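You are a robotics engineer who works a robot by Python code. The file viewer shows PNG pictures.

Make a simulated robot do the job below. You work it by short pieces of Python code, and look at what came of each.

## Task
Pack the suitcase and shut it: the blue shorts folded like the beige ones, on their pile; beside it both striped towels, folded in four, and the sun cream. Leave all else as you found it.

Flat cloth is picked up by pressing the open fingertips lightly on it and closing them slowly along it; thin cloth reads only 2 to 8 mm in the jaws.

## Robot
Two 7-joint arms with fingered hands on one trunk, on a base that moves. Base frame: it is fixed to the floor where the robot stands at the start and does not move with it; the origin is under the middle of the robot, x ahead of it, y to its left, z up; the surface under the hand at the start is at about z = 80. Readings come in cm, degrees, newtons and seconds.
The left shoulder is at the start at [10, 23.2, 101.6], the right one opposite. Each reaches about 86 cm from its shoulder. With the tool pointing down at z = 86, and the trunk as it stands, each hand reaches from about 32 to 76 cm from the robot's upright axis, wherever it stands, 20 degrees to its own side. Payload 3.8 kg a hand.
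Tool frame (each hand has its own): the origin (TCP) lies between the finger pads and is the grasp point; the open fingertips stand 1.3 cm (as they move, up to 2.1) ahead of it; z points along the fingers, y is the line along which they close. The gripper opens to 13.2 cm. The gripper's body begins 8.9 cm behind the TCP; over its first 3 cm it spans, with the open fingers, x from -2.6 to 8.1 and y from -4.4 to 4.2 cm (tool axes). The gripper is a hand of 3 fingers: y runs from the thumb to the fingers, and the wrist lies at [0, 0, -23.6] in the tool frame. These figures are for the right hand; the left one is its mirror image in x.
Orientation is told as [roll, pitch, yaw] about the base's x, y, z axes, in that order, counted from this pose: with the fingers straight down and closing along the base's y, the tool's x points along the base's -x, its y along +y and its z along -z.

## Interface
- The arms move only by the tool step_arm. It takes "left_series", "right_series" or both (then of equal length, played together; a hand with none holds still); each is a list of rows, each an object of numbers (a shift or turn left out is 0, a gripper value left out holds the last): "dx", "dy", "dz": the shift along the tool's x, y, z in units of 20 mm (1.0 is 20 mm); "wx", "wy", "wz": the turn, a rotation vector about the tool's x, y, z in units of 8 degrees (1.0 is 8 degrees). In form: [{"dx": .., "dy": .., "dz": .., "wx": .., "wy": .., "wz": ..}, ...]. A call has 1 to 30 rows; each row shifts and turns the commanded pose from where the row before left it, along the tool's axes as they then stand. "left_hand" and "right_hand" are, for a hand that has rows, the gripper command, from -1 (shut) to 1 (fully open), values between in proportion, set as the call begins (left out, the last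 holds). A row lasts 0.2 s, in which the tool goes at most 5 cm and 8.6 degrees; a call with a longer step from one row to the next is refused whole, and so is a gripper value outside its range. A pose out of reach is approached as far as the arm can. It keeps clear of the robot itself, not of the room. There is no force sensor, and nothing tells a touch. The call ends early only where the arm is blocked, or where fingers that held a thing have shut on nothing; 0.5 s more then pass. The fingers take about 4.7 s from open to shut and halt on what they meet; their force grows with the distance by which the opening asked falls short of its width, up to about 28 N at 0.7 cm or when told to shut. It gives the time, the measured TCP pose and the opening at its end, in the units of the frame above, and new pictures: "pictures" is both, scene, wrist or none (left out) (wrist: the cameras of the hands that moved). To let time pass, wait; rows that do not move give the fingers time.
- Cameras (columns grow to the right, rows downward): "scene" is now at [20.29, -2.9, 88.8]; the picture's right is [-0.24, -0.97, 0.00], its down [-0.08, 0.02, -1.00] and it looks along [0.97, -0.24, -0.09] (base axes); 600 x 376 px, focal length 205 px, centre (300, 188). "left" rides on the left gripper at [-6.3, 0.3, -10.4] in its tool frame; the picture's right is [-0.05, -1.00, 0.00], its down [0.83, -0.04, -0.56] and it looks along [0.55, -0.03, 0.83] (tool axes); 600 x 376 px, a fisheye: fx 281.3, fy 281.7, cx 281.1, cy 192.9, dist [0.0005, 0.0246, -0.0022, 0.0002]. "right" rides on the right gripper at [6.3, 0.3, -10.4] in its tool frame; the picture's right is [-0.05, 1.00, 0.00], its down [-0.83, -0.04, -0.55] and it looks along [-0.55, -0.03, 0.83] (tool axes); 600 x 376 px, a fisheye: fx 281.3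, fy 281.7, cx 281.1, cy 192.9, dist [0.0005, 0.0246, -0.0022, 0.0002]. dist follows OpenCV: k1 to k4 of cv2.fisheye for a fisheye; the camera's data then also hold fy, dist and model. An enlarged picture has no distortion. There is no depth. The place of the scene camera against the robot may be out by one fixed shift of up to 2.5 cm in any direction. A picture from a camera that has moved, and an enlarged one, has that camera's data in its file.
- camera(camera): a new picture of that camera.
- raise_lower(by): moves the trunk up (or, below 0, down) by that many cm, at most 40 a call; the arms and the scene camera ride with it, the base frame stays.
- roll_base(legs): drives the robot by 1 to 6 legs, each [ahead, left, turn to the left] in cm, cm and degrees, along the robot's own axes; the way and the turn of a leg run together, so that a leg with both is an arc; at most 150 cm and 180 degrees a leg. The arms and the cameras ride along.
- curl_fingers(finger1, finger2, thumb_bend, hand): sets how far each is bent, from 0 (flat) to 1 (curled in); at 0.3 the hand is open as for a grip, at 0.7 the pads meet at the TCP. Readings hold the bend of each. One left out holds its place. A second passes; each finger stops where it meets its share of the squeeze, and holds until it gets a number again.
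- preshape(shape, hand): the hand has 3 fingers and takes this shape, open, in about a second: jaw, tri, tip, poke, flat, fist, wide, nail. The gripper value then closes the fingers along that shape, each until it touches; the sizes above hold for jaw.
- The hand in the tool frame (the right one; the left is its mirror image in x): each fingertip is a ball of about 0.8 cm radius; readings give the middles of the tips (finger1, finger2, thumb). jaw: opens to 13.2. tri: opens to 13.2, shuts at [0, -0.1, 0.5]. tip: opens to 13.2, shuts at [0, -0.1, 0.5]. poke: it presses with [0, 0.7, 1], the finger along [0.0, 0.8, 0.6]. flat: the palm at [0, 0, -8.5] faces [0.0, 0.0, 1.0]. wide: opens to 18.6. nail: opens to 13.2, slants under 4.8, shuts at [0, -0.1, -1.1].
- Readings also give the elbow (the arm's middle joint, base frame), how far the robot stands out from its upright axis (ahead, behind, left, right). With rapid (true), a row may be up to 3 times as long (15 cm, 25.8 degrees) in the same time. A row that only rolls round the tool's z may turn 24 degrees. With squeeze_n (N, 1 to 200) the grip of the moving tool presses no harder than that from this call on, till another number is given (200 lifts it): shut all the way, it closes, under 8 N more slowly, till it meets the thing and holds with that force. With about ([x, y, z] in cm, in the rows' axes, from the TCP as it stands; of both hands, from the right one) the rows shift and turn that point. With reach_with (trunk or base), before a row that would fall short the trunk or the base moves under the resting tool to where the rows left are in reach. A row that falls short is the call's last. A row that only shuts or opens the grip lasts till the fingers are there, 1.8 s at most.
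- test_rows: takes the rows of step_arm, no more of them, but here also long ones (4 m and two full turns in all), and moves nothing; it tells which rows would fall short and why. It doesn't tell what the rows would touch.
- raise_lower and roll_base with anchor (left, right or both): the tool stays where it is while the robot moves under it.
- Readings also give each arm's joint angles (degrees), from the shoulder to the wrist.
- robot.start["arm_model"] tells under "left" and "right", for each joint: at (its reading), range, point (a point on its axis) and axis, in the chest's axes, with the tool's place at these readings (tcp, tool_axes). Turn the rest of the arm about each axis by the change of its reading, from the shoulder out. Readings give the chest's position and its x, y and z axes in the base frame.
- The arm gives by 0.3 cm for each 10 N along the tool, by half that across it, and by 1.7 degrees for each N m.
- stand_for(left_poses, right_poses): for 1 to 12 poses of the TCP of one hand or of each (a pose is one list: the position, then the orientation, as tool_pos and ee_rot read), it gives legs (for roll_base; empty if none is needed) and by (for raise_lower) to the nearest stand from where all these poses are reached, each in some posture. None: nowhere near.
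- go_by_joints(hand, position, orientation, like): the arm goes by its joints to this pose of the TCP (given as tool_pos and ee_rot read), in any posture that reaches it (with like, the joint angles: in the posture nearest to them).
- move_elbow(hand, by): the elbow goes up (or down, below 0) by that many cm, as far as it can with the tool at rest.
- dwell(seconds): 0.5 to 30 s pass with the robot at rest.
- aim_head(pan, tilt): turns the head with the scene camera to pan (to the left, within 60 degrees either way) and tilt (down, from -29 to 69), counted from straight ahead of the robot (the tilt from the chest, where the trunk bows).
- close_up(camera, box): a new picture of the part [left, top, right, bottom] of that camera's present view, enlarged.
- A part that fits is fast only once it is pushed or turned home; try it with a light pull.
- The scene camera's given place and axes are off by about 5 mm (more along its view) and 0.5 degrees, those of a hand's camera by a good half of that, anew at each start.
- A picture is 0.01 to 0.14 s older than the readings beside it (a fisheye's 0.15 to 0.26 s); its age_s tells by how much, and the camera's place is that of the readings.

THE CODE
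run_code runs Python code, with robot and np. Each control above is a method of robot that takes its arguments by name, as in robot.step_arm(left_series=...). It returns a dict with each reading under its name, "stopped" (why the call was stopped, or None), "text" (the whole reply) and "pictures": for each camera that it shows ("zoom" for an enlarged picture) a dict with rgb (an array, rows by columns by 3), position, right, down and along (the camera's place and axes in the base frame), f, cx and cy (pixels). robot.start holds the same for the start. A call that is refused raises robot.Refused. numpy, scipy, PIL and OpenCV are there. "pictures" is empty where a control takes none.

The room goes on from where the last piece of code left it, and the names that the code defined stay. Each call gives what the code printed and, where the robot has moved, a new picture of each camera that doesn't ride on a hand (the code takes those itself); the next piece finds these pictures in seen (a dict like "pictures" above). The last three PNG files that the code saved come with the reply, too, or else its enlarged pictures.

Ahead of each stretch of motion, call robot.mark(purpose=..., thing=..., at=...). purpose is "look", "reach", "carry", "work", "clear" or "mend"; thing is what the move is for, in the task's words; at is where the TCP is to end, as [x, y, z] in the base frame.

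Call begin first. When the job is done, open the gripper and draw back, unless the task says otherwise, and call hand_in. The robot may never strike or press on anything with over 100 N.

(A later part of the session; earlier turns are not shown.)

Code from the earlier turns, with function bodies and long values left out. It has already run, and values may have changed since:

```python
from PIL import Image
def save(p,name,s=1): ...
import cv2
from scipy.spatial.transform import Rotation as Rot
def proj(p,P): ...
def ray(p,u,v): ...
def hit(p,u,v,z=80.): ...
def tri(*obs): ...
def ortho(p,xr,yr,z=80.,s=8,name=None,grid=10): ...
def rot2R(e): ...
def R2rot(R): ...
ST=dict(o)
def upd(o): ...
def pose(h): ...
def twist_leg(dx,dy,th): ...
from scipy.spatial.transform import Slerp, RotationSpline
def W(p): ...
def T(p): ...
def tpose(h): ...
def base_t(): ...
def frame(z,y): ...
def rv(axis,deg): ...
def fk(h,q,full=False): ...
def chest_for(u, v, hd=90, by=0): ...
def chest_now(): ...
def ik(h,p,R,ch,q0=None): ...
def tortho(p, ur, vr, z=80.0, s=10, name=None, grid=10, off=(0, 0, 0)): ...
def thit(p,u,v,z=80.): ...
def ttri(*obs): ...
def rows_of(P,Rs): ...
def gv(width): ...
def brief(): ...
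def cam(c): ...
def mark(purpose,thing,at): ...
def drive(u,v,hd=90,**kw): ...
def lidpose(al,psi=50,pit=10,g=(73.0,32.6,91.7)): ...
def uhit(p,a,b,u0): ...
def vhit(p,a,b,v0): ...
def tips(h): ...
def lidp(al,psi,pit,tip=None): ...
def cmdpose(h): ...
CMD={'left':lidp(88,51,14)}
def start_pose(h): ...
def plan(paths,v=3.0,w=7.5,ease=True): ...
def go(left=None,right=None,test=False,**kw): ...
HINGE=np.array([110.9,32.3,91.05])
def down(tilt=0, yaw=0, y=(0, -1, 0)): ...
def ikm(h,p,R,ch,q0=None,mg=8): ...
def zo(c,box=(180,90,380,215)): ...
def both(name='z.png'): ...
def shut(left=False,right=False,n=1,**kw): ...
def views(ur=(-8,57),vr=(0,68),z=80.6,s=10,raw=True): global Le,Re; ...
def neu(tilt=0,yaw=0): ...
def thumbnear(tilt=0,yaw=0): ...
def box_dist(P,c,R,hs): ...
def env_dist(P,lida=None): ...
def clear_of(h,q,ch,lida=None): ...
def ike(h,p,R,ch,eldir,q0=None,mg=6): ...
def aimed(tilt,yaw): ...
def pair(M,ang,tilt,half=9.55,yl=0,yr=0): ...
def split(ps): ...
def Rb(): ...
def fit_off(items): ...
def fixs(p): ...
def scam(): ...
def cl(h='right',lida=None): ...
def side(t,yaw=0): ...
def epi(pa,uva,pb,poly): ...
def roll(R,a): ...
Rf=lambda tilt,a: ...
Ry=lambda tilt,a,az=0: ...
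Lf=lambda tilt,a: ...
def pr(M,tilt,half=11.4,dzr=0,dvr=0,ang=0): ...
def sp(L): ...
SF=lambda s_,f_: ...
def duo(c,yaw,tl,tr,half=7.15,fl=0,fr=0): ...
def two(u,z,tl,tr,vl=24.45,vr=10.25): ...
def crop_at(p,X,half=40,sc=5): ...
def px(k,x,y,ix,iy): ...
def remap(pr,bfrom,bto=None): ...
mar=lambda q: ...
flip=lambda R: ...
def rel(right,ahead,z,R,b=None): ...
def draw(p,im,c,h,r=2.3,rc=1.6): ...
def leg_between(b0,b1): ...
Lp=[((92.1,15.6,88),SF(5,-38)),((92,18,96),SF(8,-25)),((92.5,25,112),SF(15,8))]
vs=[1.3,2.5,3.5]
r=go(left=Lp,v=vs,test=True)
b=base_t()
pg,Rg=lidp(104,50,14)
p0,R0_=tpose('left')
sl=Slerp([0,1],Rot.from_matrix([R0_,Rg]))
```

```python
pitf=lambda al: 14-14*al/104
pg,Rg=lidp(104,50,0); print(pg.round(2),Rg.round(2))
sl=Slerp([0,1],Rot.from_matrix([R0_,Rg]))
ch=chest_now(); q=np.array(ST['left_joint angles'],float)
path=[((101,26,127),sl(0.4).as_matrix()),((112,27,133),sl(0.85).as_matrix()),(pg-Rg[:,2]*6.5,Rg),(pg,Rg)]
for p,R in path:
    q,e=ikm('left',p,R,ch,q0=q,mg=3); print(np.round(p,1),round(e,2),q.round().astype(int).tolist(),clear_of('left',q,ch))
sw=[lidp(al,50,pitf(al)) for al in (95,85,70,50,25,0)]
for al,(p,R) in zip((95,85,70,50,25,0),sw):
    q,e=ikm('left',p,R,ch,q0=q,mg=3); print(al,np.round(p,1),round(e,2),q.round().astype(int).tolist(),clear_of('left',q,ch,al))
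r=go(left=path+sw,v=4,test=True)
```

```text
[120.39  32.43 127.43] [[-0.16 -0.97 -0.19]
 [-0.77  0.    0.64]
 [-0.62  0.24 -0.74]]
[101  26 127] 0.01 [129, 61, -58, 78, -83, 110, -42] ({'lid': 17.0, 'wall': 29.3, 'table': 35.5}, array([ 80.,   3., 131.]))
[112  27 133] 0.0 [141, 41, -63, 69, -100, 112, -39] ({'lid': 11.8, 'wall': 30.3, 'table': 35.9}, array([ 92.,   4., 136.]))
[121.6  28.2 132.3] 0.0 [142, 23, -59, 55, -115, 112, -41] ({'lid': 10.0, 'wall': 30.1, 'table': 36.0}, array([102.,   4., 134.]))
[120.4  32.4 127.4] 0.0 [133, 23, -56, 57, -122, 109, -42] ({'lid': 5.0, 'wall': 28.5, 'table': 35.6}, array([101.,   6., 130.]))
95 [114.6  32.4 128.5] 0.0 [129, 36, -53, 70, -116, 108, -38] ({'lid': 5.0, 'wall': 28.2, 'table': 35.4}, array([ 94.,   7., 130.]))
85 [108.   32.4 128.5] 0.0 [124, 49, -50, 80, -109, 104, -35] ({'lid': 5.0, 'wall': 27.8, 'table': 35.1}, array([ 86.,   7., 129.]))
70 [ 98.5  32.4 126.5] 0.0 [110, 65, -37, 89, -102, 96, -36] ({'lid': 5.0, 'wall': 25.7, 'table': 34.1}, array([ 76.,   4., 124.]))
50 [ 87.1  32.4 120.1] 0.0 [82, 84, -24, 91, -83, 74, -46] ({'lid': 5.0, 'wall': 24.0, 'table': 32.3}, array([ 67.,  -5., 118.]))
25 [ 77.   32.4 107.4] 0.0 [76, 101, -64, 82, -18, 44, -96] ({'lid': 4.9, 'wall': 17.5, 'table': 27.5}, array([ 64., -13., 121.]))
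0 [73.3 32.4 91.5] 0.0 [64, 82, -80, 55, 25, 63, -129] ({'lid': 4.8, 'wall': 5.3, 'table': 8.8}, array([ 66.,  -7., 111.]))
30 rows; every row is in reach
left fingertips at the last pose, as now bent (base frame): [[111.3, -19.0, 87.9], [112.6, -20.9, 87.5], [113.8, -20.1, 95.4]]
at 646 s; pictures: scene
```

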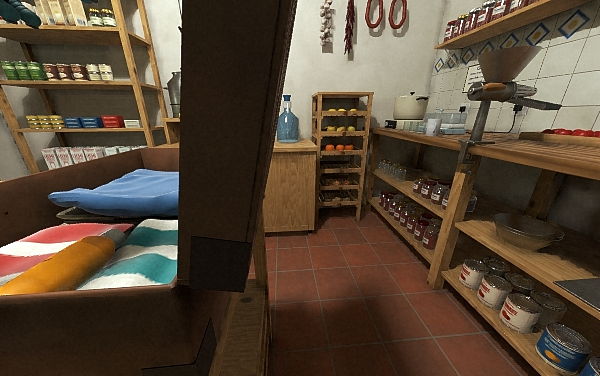

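```python
mark('reach','suitcase lid: its tab',pg)
go(left=path[:3],v=[4,3.5,2.5],lg=gv(4.2)); print(cl('left'))
Le=cam('left'); save(Le,'l.png',1.6); Z1=zo('left',(200,100,380,280)); 
def tabmodel(al):
    Rl=rv([0,1,0],al); P=np.array([[74.85,30,91.5],[73.4,30,91.5],[73.4,34.8,91.5],[74.85,34.8,91.5]])
    return HINGE+(P-HINGE)@Rl.T
im=Z1['rgb'].copy(); cv2.polylines(im,[proj(Z1,W(tabmodel(104))).round().astype(np.int32)],True,(0,0,255),1)
Image.fromarray(im).resize((900,900),Image.BICUBIC).save('z.png'); print(tabmodel(104).round(2))
```

```text
left [121.66  28.21 132.23] z [-0.19  0.64 -0.74] y [-0.97  0.    0.25] w 4.12 q [158, 26, -95, 54, -82, 95, -39] elb [102.  -1. 140.]
right [152.48  -5.15 114.91] z [-0.    0.08 -1.  ] y [-1.    0.02  0.  ] w 4.12 q [126, 120, -58, 134, 134, -111, -38] elb [172. -25. 125.]
t 649.4 base [117.8 -28.7  89. ] chest z 113.64 stopped: None
({'lid': 10.0, 'wall': 31.1, 'table': 36.3}, array([102.,  -1., 140.]))
[[120.06  30.   125.92]
 [120.41  30.   127.33]
 [120.41  34.8  127.33]
 [120.06  34.8  125.92]]
at 649 s; pictures: scene, l.png, z.png
```

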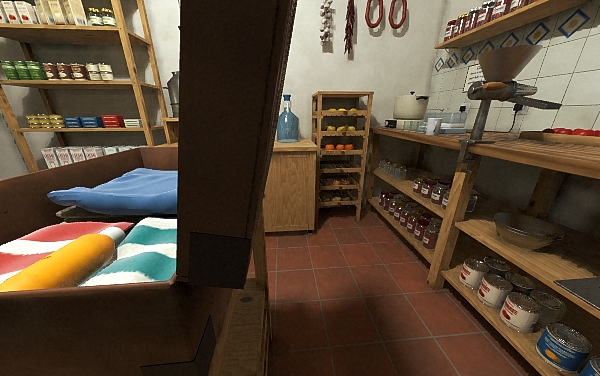

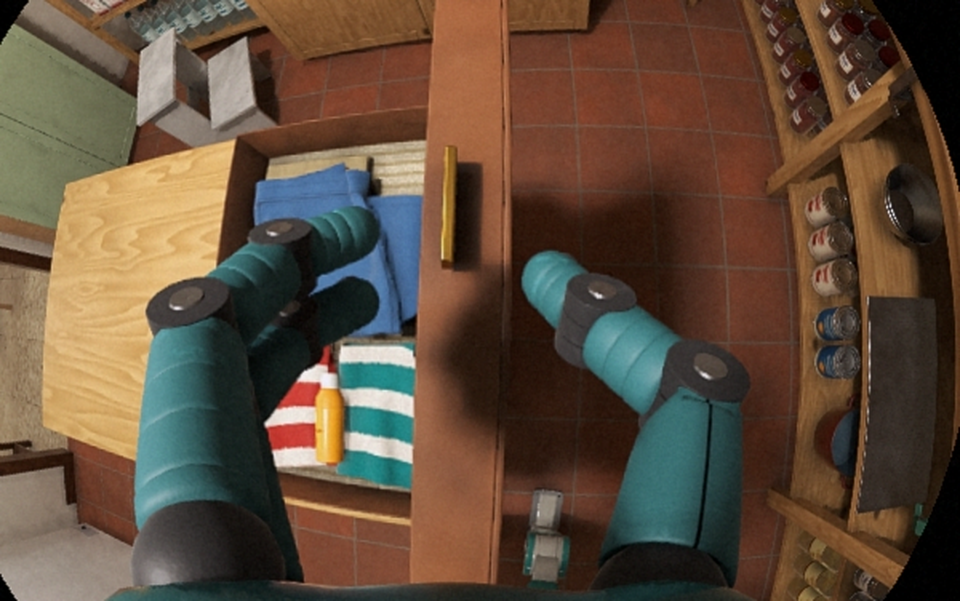

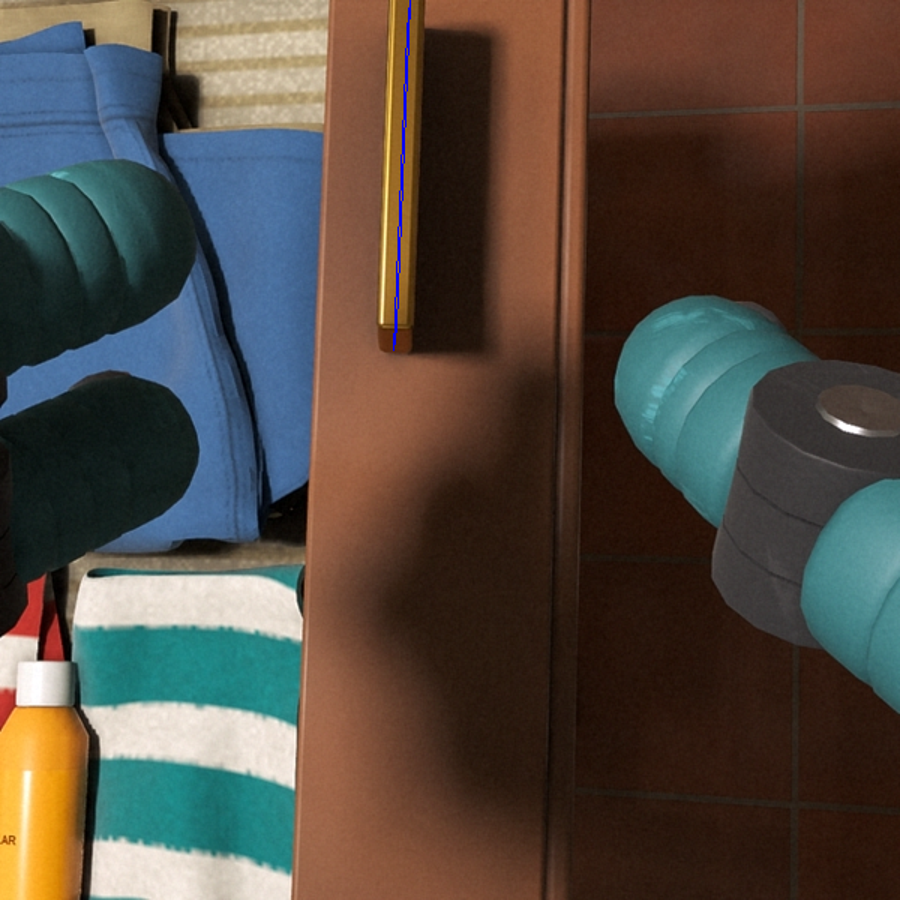

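```python
print((proj(Le,W(tabmodel(104)))*1.6).round(0))
Z2=zo('left',(240,80,330,170)); im=Z2['rgb'].copy()
for P in tabmodel(104): 
    c=proj(Z2,W(P)); cv2.circle(im,(int(c[0]),int(c[1])),3,(0,0,255),1)
Z3=zo('left',(135,75,285,225))
Image.fromarray(np.hstack([im,Z3['rgb']])).save('z.png')
tortho(Le,(70,115),(0,65),z=85.5,s=12,name='o.png',grid=5);
```

```text
[[447. 268.]
 [448. 261.]
 [452. 149.]
 [451. 163.]]
at 649 s; pictures: z.png, o.png
```

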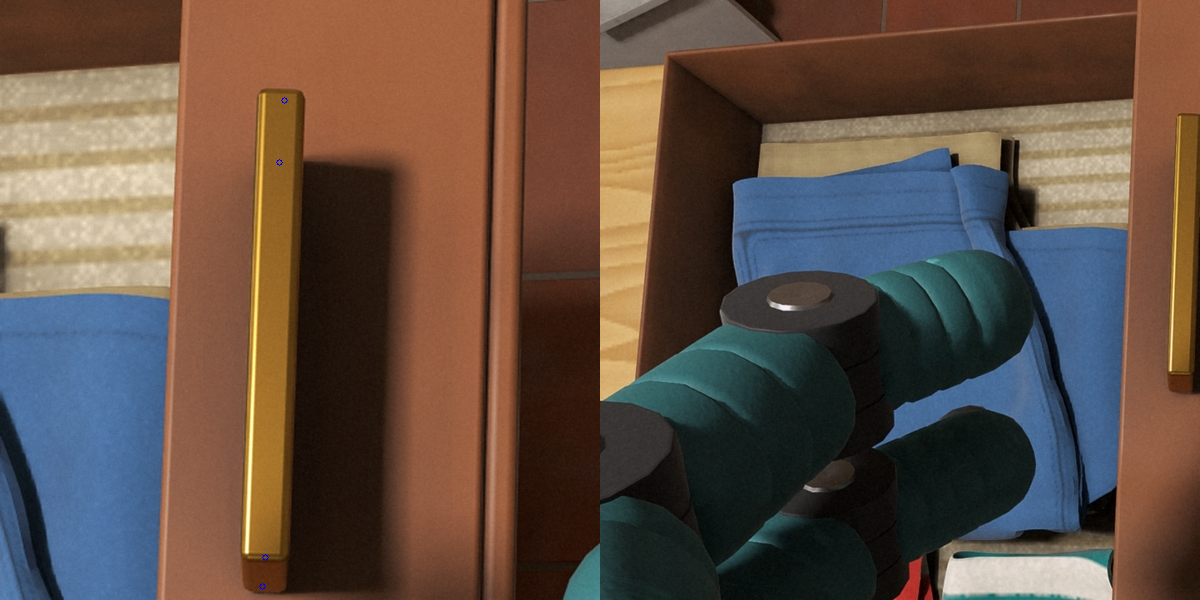

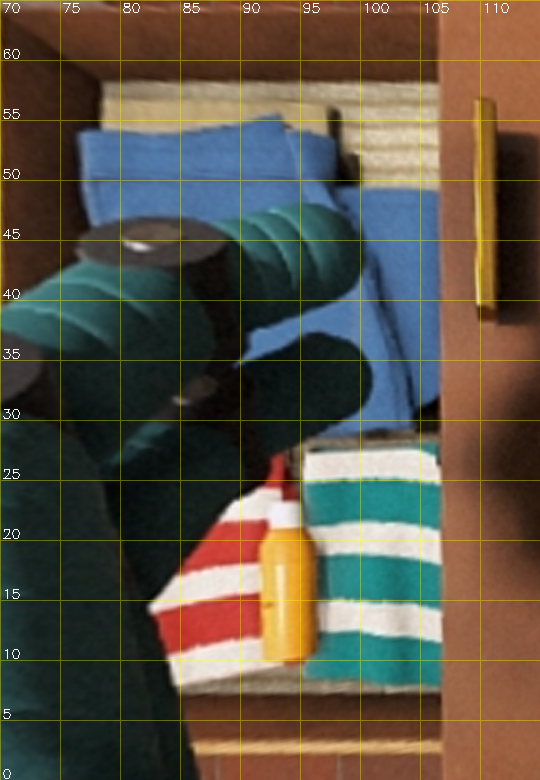

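```python
tipc=np.array([73.6,32.5,91.48]); PSI,PIT=52,15
pg,Rg=lidp(104,PSI,PIT,tipc); print(pg.round(2))
app=[(pg-Rg[:,2]*3.2,lidp(104,PSI,PIT-3,tipc)[1]),(pg,Rg)]
sw=[lidp(al,PSI,PIT,tipc) for al in (95,85,70,50,25,10,0)]
r=go(left=app+sw,v=4,test=True)
if 'every row is in reach' in r['text']:
    go(left=app,v=[1.6,1.0],w=5,lg=gv(2.6)); print(cl('left'))
    Z1=zo('left',(215,100,355,240)); im=Z1['rgb'].copy()
    for P in tabmodel(104): 
        c=proj(Z1,W(P)); cv2.circle(im,(int(c[0]),int(c[1])),3,(0,0,255),1)
    Image.fromarray(im).resize((900,900),Image.BICUBIC).save('z.png')
```

```text
[120.53  32.19 127.48]
21 rows; every row is in reach
left fingertips at the last pose, as now bent (base frame): [[111.5, -19.2, 89.0], [112.7, -21.2, 88.5], [113.5, -20.4, 94.4]]
left [120.68  32.02 127.81] z [-0.38  0.62 -0.69] y [-0.88  0.    0.48] w 2.54 q [153, 18, -101, 45, -87, 97, -50] elb [106.   1. 136.]
right [152.5   -5.22 114.89] z [-0.    0.09 -1.  ] y [-1.    0.02  0.  ] w 4.12 q [126, 120, -58, 134, 134, -111, -38] elb [172. -25. 124.]
t 651.1 base [117.8 -28.7  89. ] chest z 113.66 stopped: None
({'lid': 5.4, 'wall': 30.9, 'table': 36.2}, array([106.,   0., 136.]))
at 651 s; pictures: scene, z.png
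```

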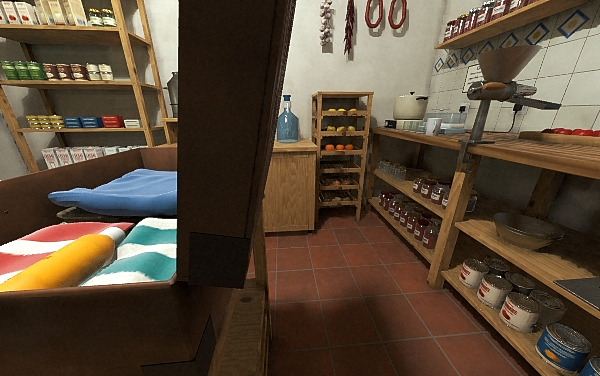

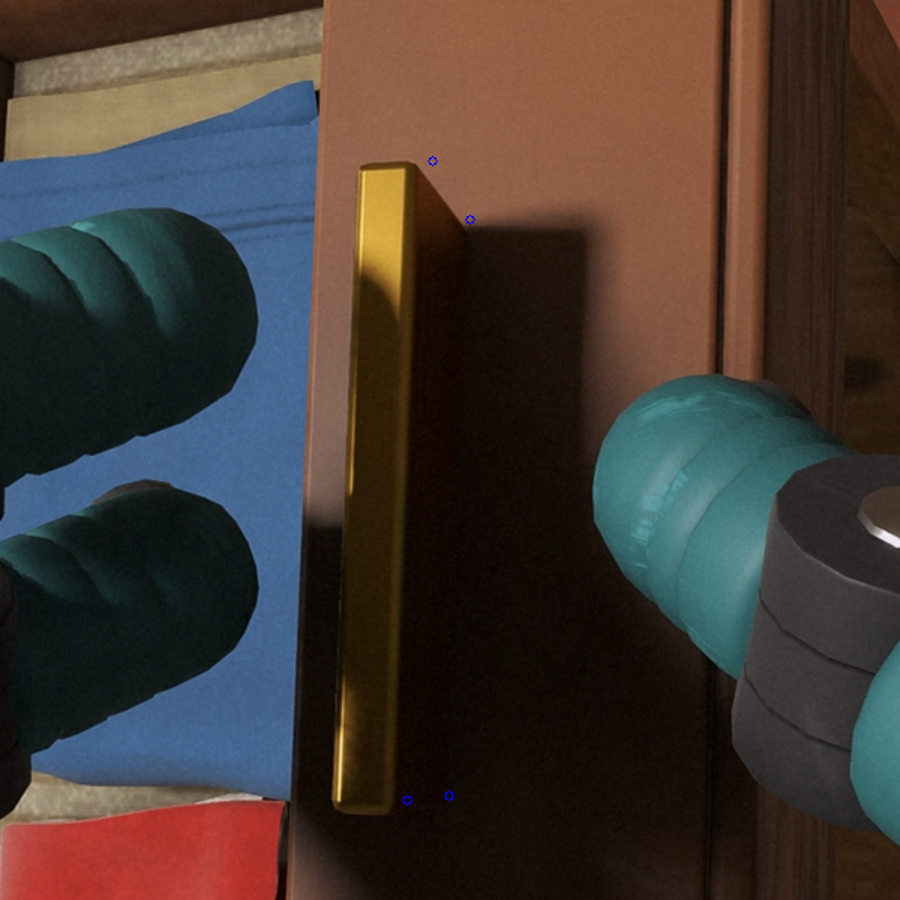

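```python
o=shut(left=True,n=1,squeeze_n=200); brief(); print(ST['left_fingertips'])
tp=T(tips('left')); Rl=rv([0,1,0],104); print('tips in closed frame',(HINGE+(tp-HINGE)@Rl).round(2))
Z1=zo('left',(215,100,355,240)); im=Z1['rgb'].copy()
for P in tabmodel(104): 
    c=proj(Z1,W(P)); cv2.circle(im,(int(c[0]),int(c[1])),3,(0,0,255),1)
Image.fromarray(im).resize((900,900),Image.BICUBIC).save('z.png')
```

```text
left [120.44  32.15 127.79] z [-0.38  0.62 -0.69] y [-0.88 -0.    0.48] w 1.1 q [153, 18, -101, 45, -87, 97, -50] elb [106.   1. 136.]
right [152.43  -5.18 114.94] z [-0.    0.09 -1.  ] y [-1.    0.02  0.  ] w 4.12 q [126, 120, -58, 134, 134, -111, -38] elb [172. -25. 124.]
t 652.8 base [117.8 -28.7  89. ] chest z 113.64 stopped: None
[[-1.3, 0.55, 0.44], [1.14, 0.85, 0.37], [0.01, -1.55, 0.21]]
tips in closed frame [[72.36 33.44 91.  ]
 [73.69 31.48 90.34]
 [73.51 32.27 92.87]]
at 653 s; pictures: scene, z.png
```

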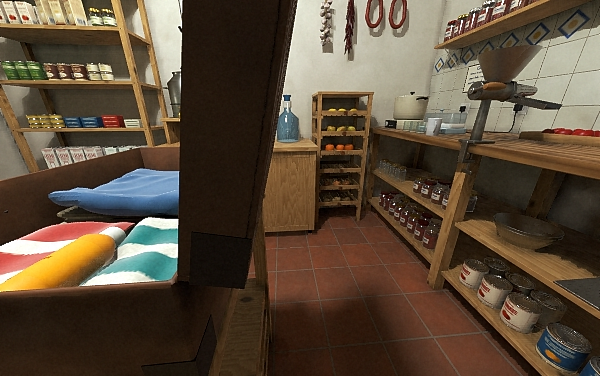

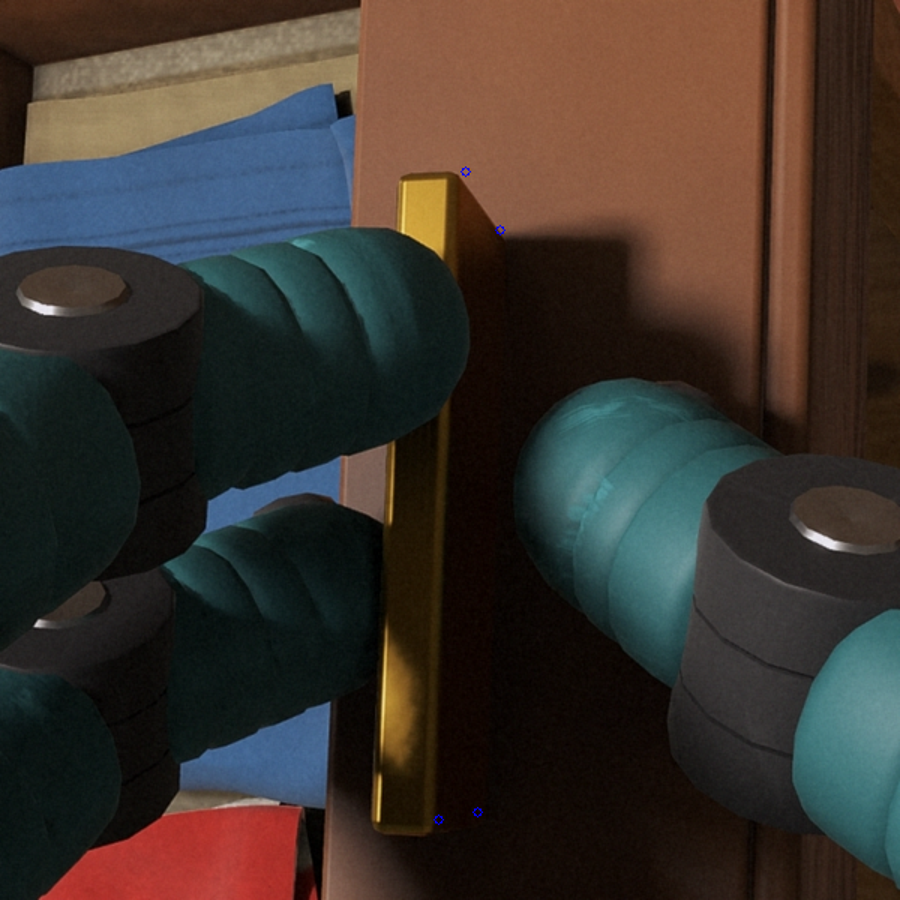

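```python
tipc=np.array([73.3,32.5,91.48])
mark('work','suitcase lid: shut it',lidp(0,PSI,PIT,tipc)[0])
go(left=[lidp(103.6,PSI,PIT,tipc),lidp(100,PSI,PIT,tipc)],v=[0.4,1.0]); print(ST['left_fingertips'])
def tipsc(al):
    tp=T(tips('left')); Rl=rv([0,1,0],al); return (HINGE+(tp-HINGE)@Rl).round(2)
print(tipsc(100))
def tabpic(al,name='z.png'):
    Z1=zo('left',(215,100,355,240)); im=Z1['rgb'].copy()
    for P in tabmodel(al): 
        c=proj(Z1,W(P)); cv2.circle(im,(int(c[0]),int(c[1])),3,(0,0,255),1)
    Image.fromarray(im).resize((900,900),Image.BICUBIC).save(name)
tabpic(100)
```

```text
left [118.03  32.13 128.46] z [-0.34  0.62 -0.71] y [-0.91 -0.01  0.42] w 0.4 q [154, 24, -102, 52, -84, 94, -46] elb [102.   1. 138.]
right [152.46  -5.19 114.94] z [-0.    0.09 -1.  ] y [-1.    0.02  0.  ] w 4.12 q [126, 120, -58, 134, 134, -111, -38] elb [172. -25. 125.]
t 654.7 base [117.8 -28.7  89. ] chest z 113.67 stopped: None
[[-1.18, 0.22, 0.35], [1.16, 0.45, 0.5], [-0.02, -1.05, 0.32]]
[[72.32 33.27 91.48]
 [73.77 31.52 90.86]
 [73.32 32.35 92.53]]
at 655 s; pictures: scene, z.png
```

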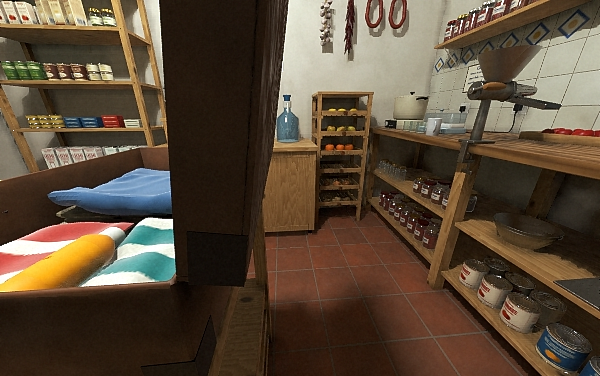

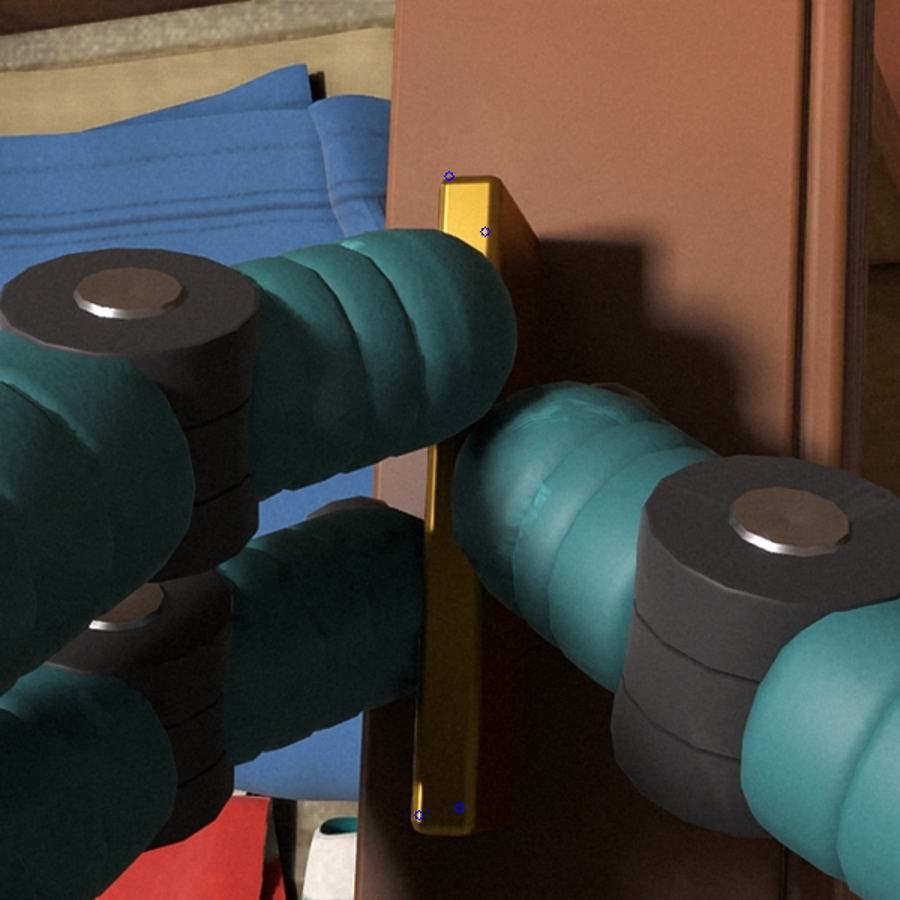

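```python
tipc=np.array([73.45,32.5,91.55])
def swing(als,v=2.4,pit=PIT,psi=PSI):
    P=[lidp(a,psi,pit,tipc) for a in als]
    o=go(left=P,v=v,quiet=True); al=als[-1]
    d=rv([0,1,0],al).T@(tpose('left')[0]-P[-1][0])
    print('al',al,'dev(closed frame)',d.round(2),'w',ST['left_width'],'q',np.round(ST['left_joint angles']).astype(int).tolist(),o['stopped'],clear_of('left',ST['left_joint angles'],chest_now(),al)); print(tipsc(al).tolist())
    return o
swing([96,92,88,84,80,75,70,65]); tabpic(65)
```

```text
al 65 dev(closed frame) [-0.02 -0.03 -0.04] w 0.29 q [146, 77, -95, 89, -78, 73, -42] None ({'lid': 5.2, 'wall': 30.7, 'table': 35.9}, array([ 74.,  -4., 134.]))
[[72.74, 33.39, 91.54], [74.1, 31.61, 90.94], [73.48, 32.28, 92.48]]
at 658 s; pictures: scene, z.png
```

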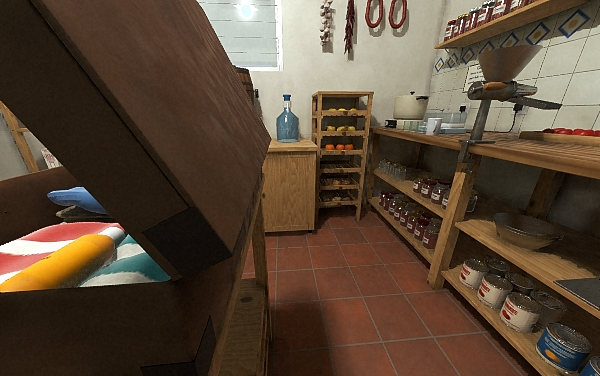

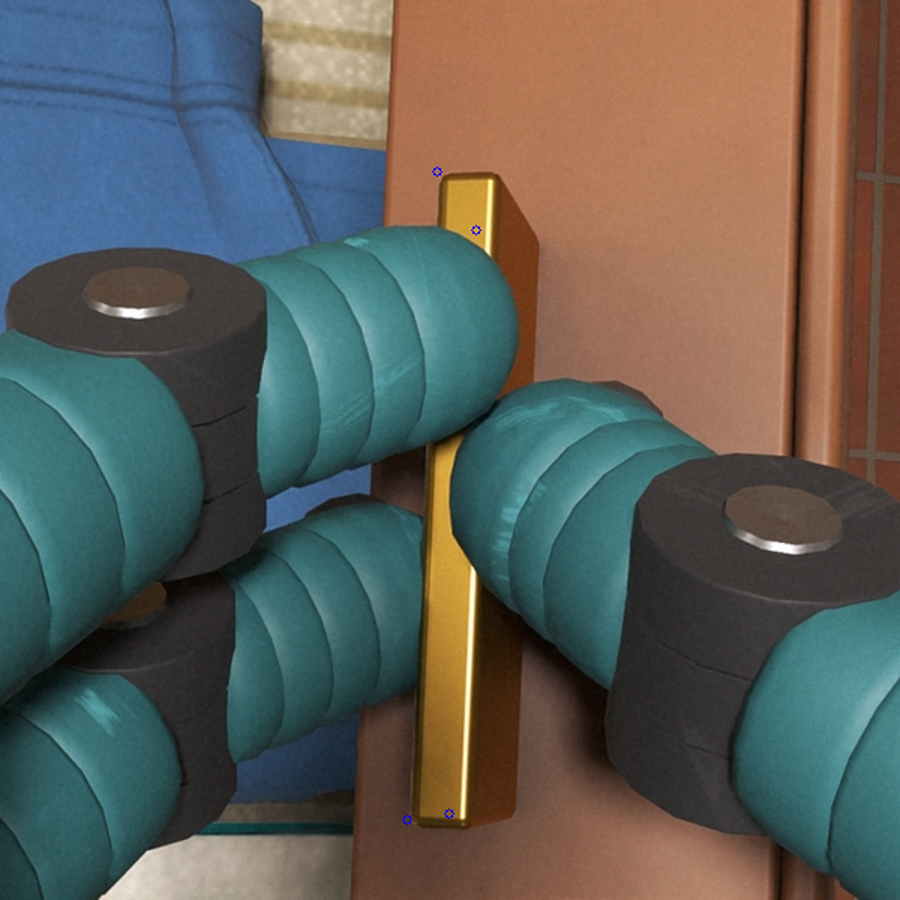

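```python
tipc=np.array([73.62,32.5,91.6])
swing([60,55,50,45,40,35,30,25]); tabpic(25)
```

```text
al 25 dev(closed frame) [-0.18 -0.13 -0.23] w 0.32 q [107, 102, -98, 82, -17, 45, -97] None ({'lid': 5.2, 'wall': 18.1, 'table': 28.2}, array([ 65., -12., 123.]))
[[72.61, 33.17, 91.36], [73.98, 31.32, 90.75], [73.49, 32.18, 92.34]]
at 660 s; pictures: scene, z.png
```

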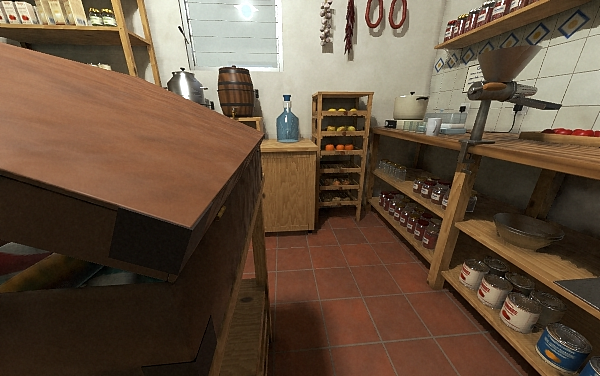

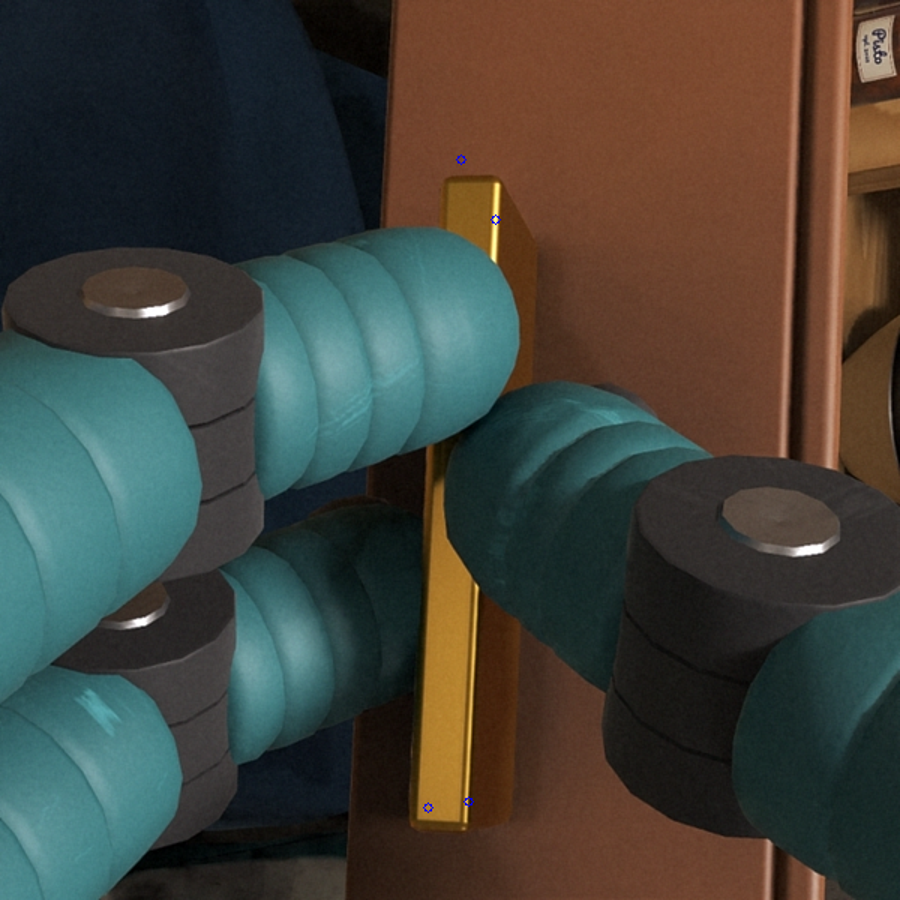

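```python
P=[lidp(a,PSI,PIT,np.array(t)) for a,t in ((20,(73.6,32.45,91.6)),(15,(73.58,32.45,91.6)),(10,(73.55,32.45,91.55)),(5,(73.5,32.4,91.5)),(2,(73.42,32.4,91.45)),(0,(73.4,32.4,91.35)))]
o=go(left=P,v=[2.4,2.4,2.2,1.7,1.1,0.7]); print((tpose('left')[0]-P[-1][0]).round(2)); print(tipsc(0).tolist(),cl('left',0))
tabpic(0); save(cam('left'),'l.png',1.6)
```

```text
left [72.97 32.03 91.63] z [ 0.76  0.62 -0.21] y [-0.26 -0.   -0.96] w 0.36 q [72, 82, -94, 53, 31, 67, -131] elb [ 66.  -6. 112.]
right [152.46  -5.17 114.92] z [-0.    0.08 -1.  ] y [-1.    0.02  0.  ] w 4.12 q [126, 120, -59, 134, 134, -110, -38] elb [172. -25. 125.]
t 663.2 base [117.8 -28.7  89. ] chest z 113.78 stopped: None
[-0.05 -0.07  0.18]
[[72.52, 33.14, 91.53], [73.89, 31.29, 90.91], [73.41, 32.14, 92.5]] ({'lid': 5.3, 'wall': 5.9, 'table': 9.1}, array([ 66.,  -6., 112.]))
at 663 s; pictures: scene, z.png, l.png
```

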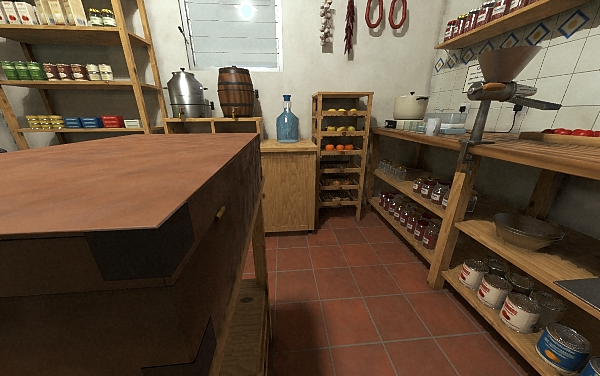

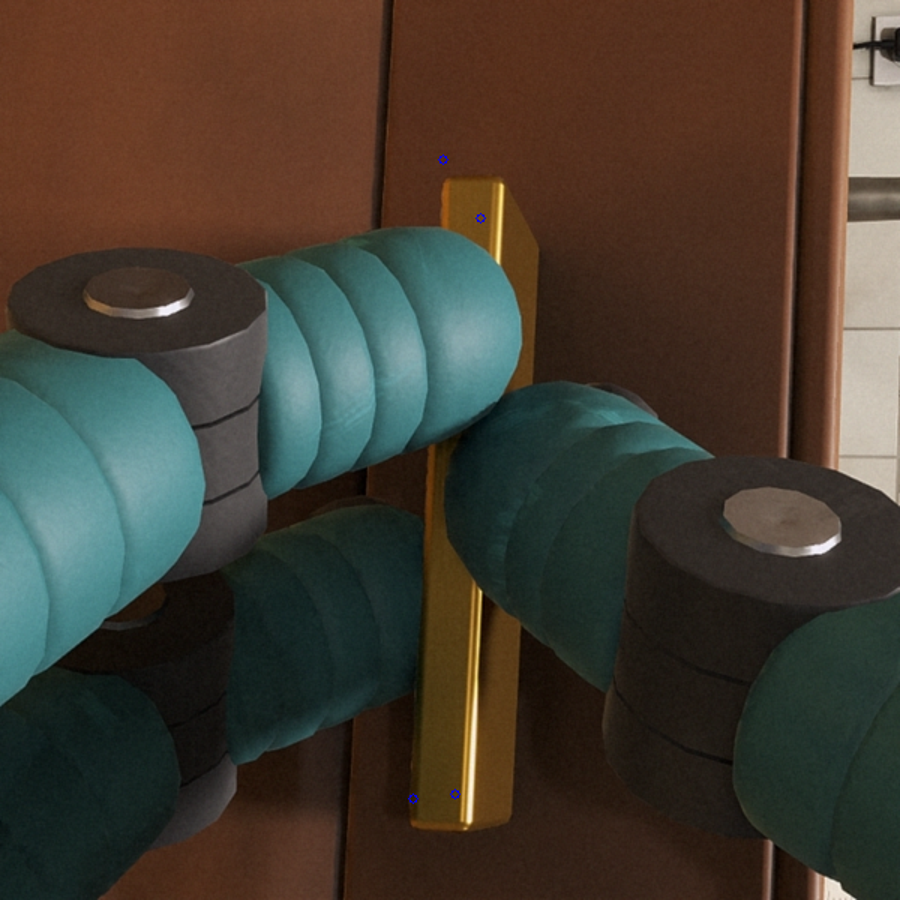

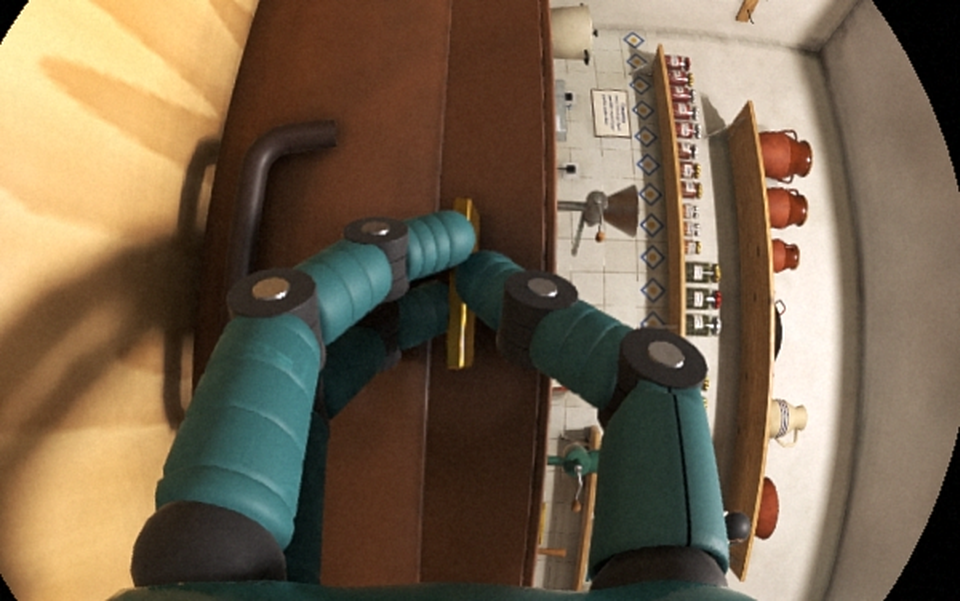

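```python
p,R=CMD['left']
Lp=[(p-R[:,2]*0.8,R),(p-R[:,2]*5+[0,0,0.3],R),(np.array([62.,19,102]),rv([0,1,0],14)@R)]
r=go(left=Lp,v=[0.3,1.8,3],test=True)
if 'every row is in reach' in r['text']:
    mark('clear','suitcase lid',Lp[-1][0])
    go(left=Lp,v=[0.3,1.8,3],lg=gv(8)); print(cl('left',0))
    save(cam('left'),'l.png',1.6); save(zo('scene',(0,120,300,340)),'z.png',1.6); save(cam('right'),'r.png',1.4)
```

```text
12 rows; every row is in reach
left fingertips at the last pose, as now bent (base frame): [[99.8, -31.6, 102.0], [100.8, -33.5, 101.1], [100.8, -32.7, 102.8]]
left [ 61.97  18.92 102.06] z [ 0.69  0.62 -0.38] y [-0.48 -0.   -0.88] w 8.06 q [71, 110, -91, 66, 17, 74, -129] elb [ 63. -17. 122.]
right [152.44  -5.15 114.91] z [-0.    0.08 -1.  ] y [-1.    0.02  0.  ] w 4.12 q [126, 120, -59, 134, 134, -110, -38] elb [172. -25. 125.]
t 667.2 base [117.8 -28.7  89. ] chest z 113.77 stopped: None
({'lid': 18.7, 'wall': 21.0, 'table': 21.5}, array([ 63., -17., 122.]))
at 667 s; pictures: scene, l.png, z.png, r.png
```

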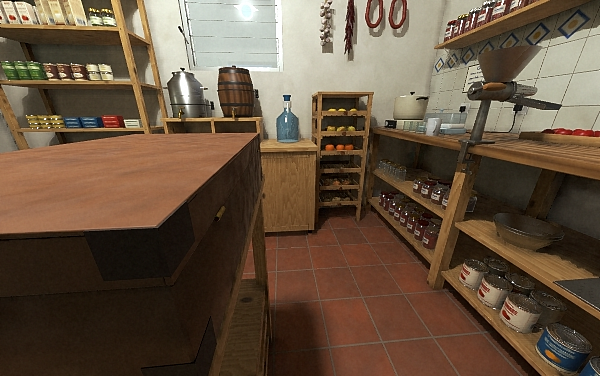

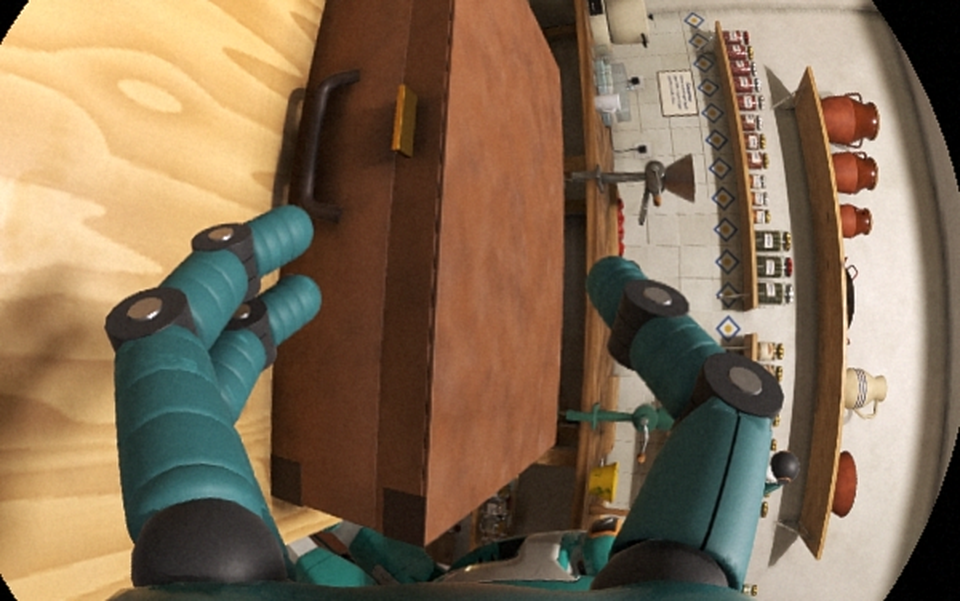

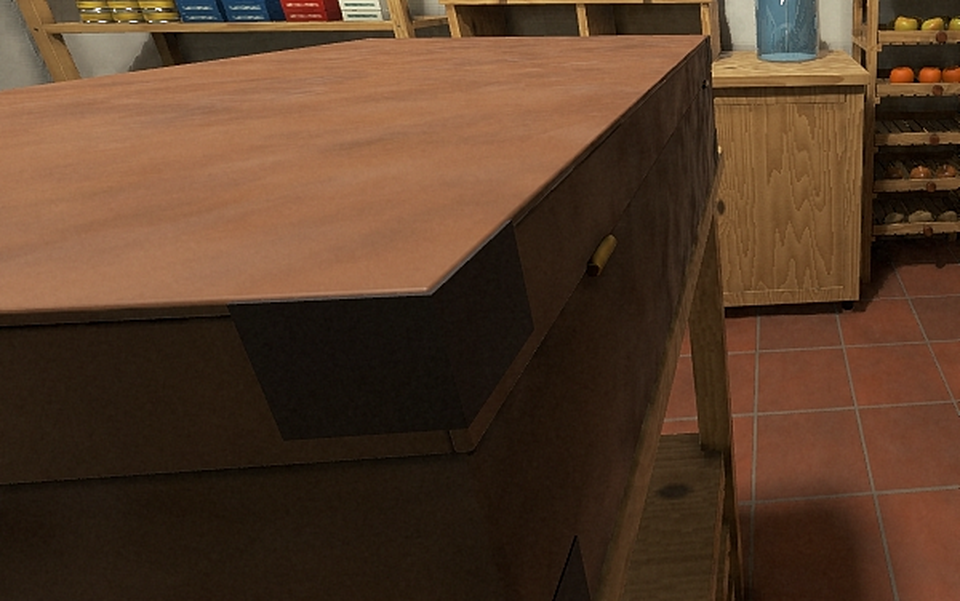

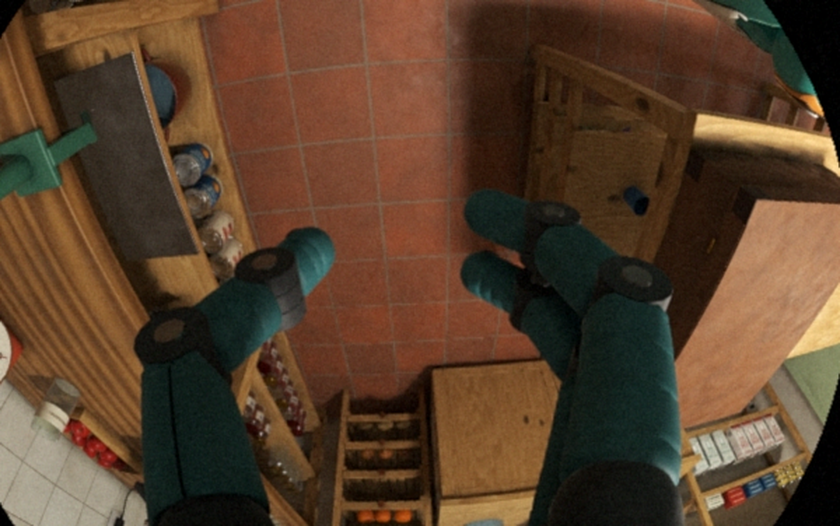

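```python
A=zo('right',(400,90,500,190)); B=zo('left',(200,0,320,120)); C=zo('left',(190,240,310,360))
Image.fromarray(np.hstack([A['rgb'],B['rgb'],C['rgb']])).resize((1500,500)).save('z.png')
print(thit(A,*(np.array([455-400,143-90])*6),25))
```

```text
[71.66 41.06 25.  ]
at 667 s; pictures: z.png
```

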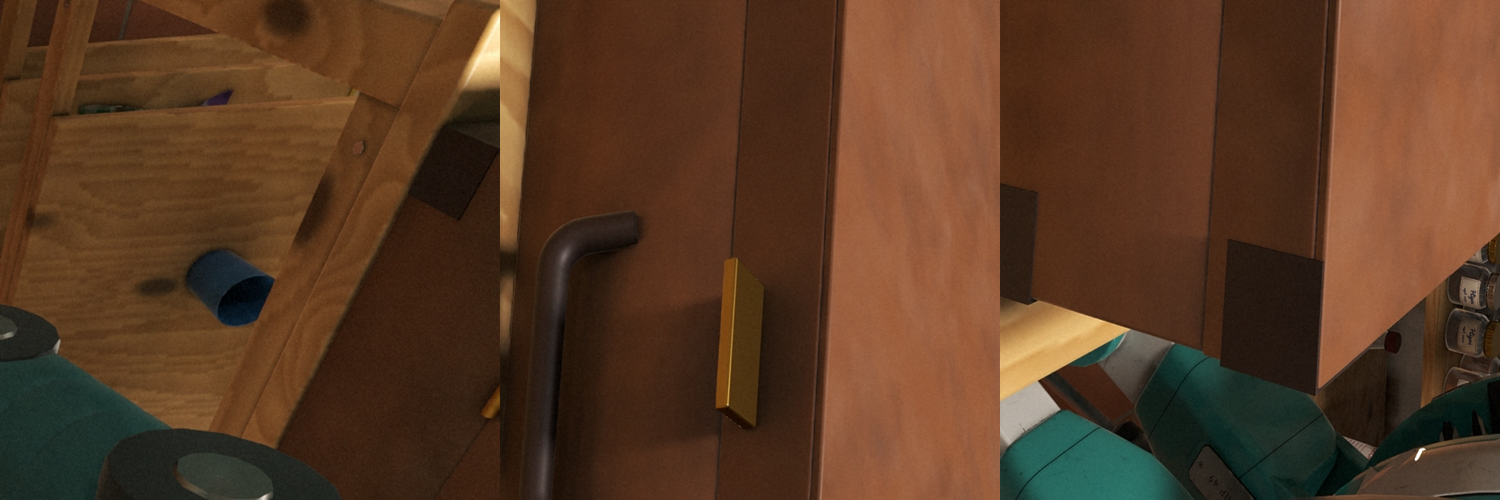

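Request:
hand_in()

```text
Handed in.
```

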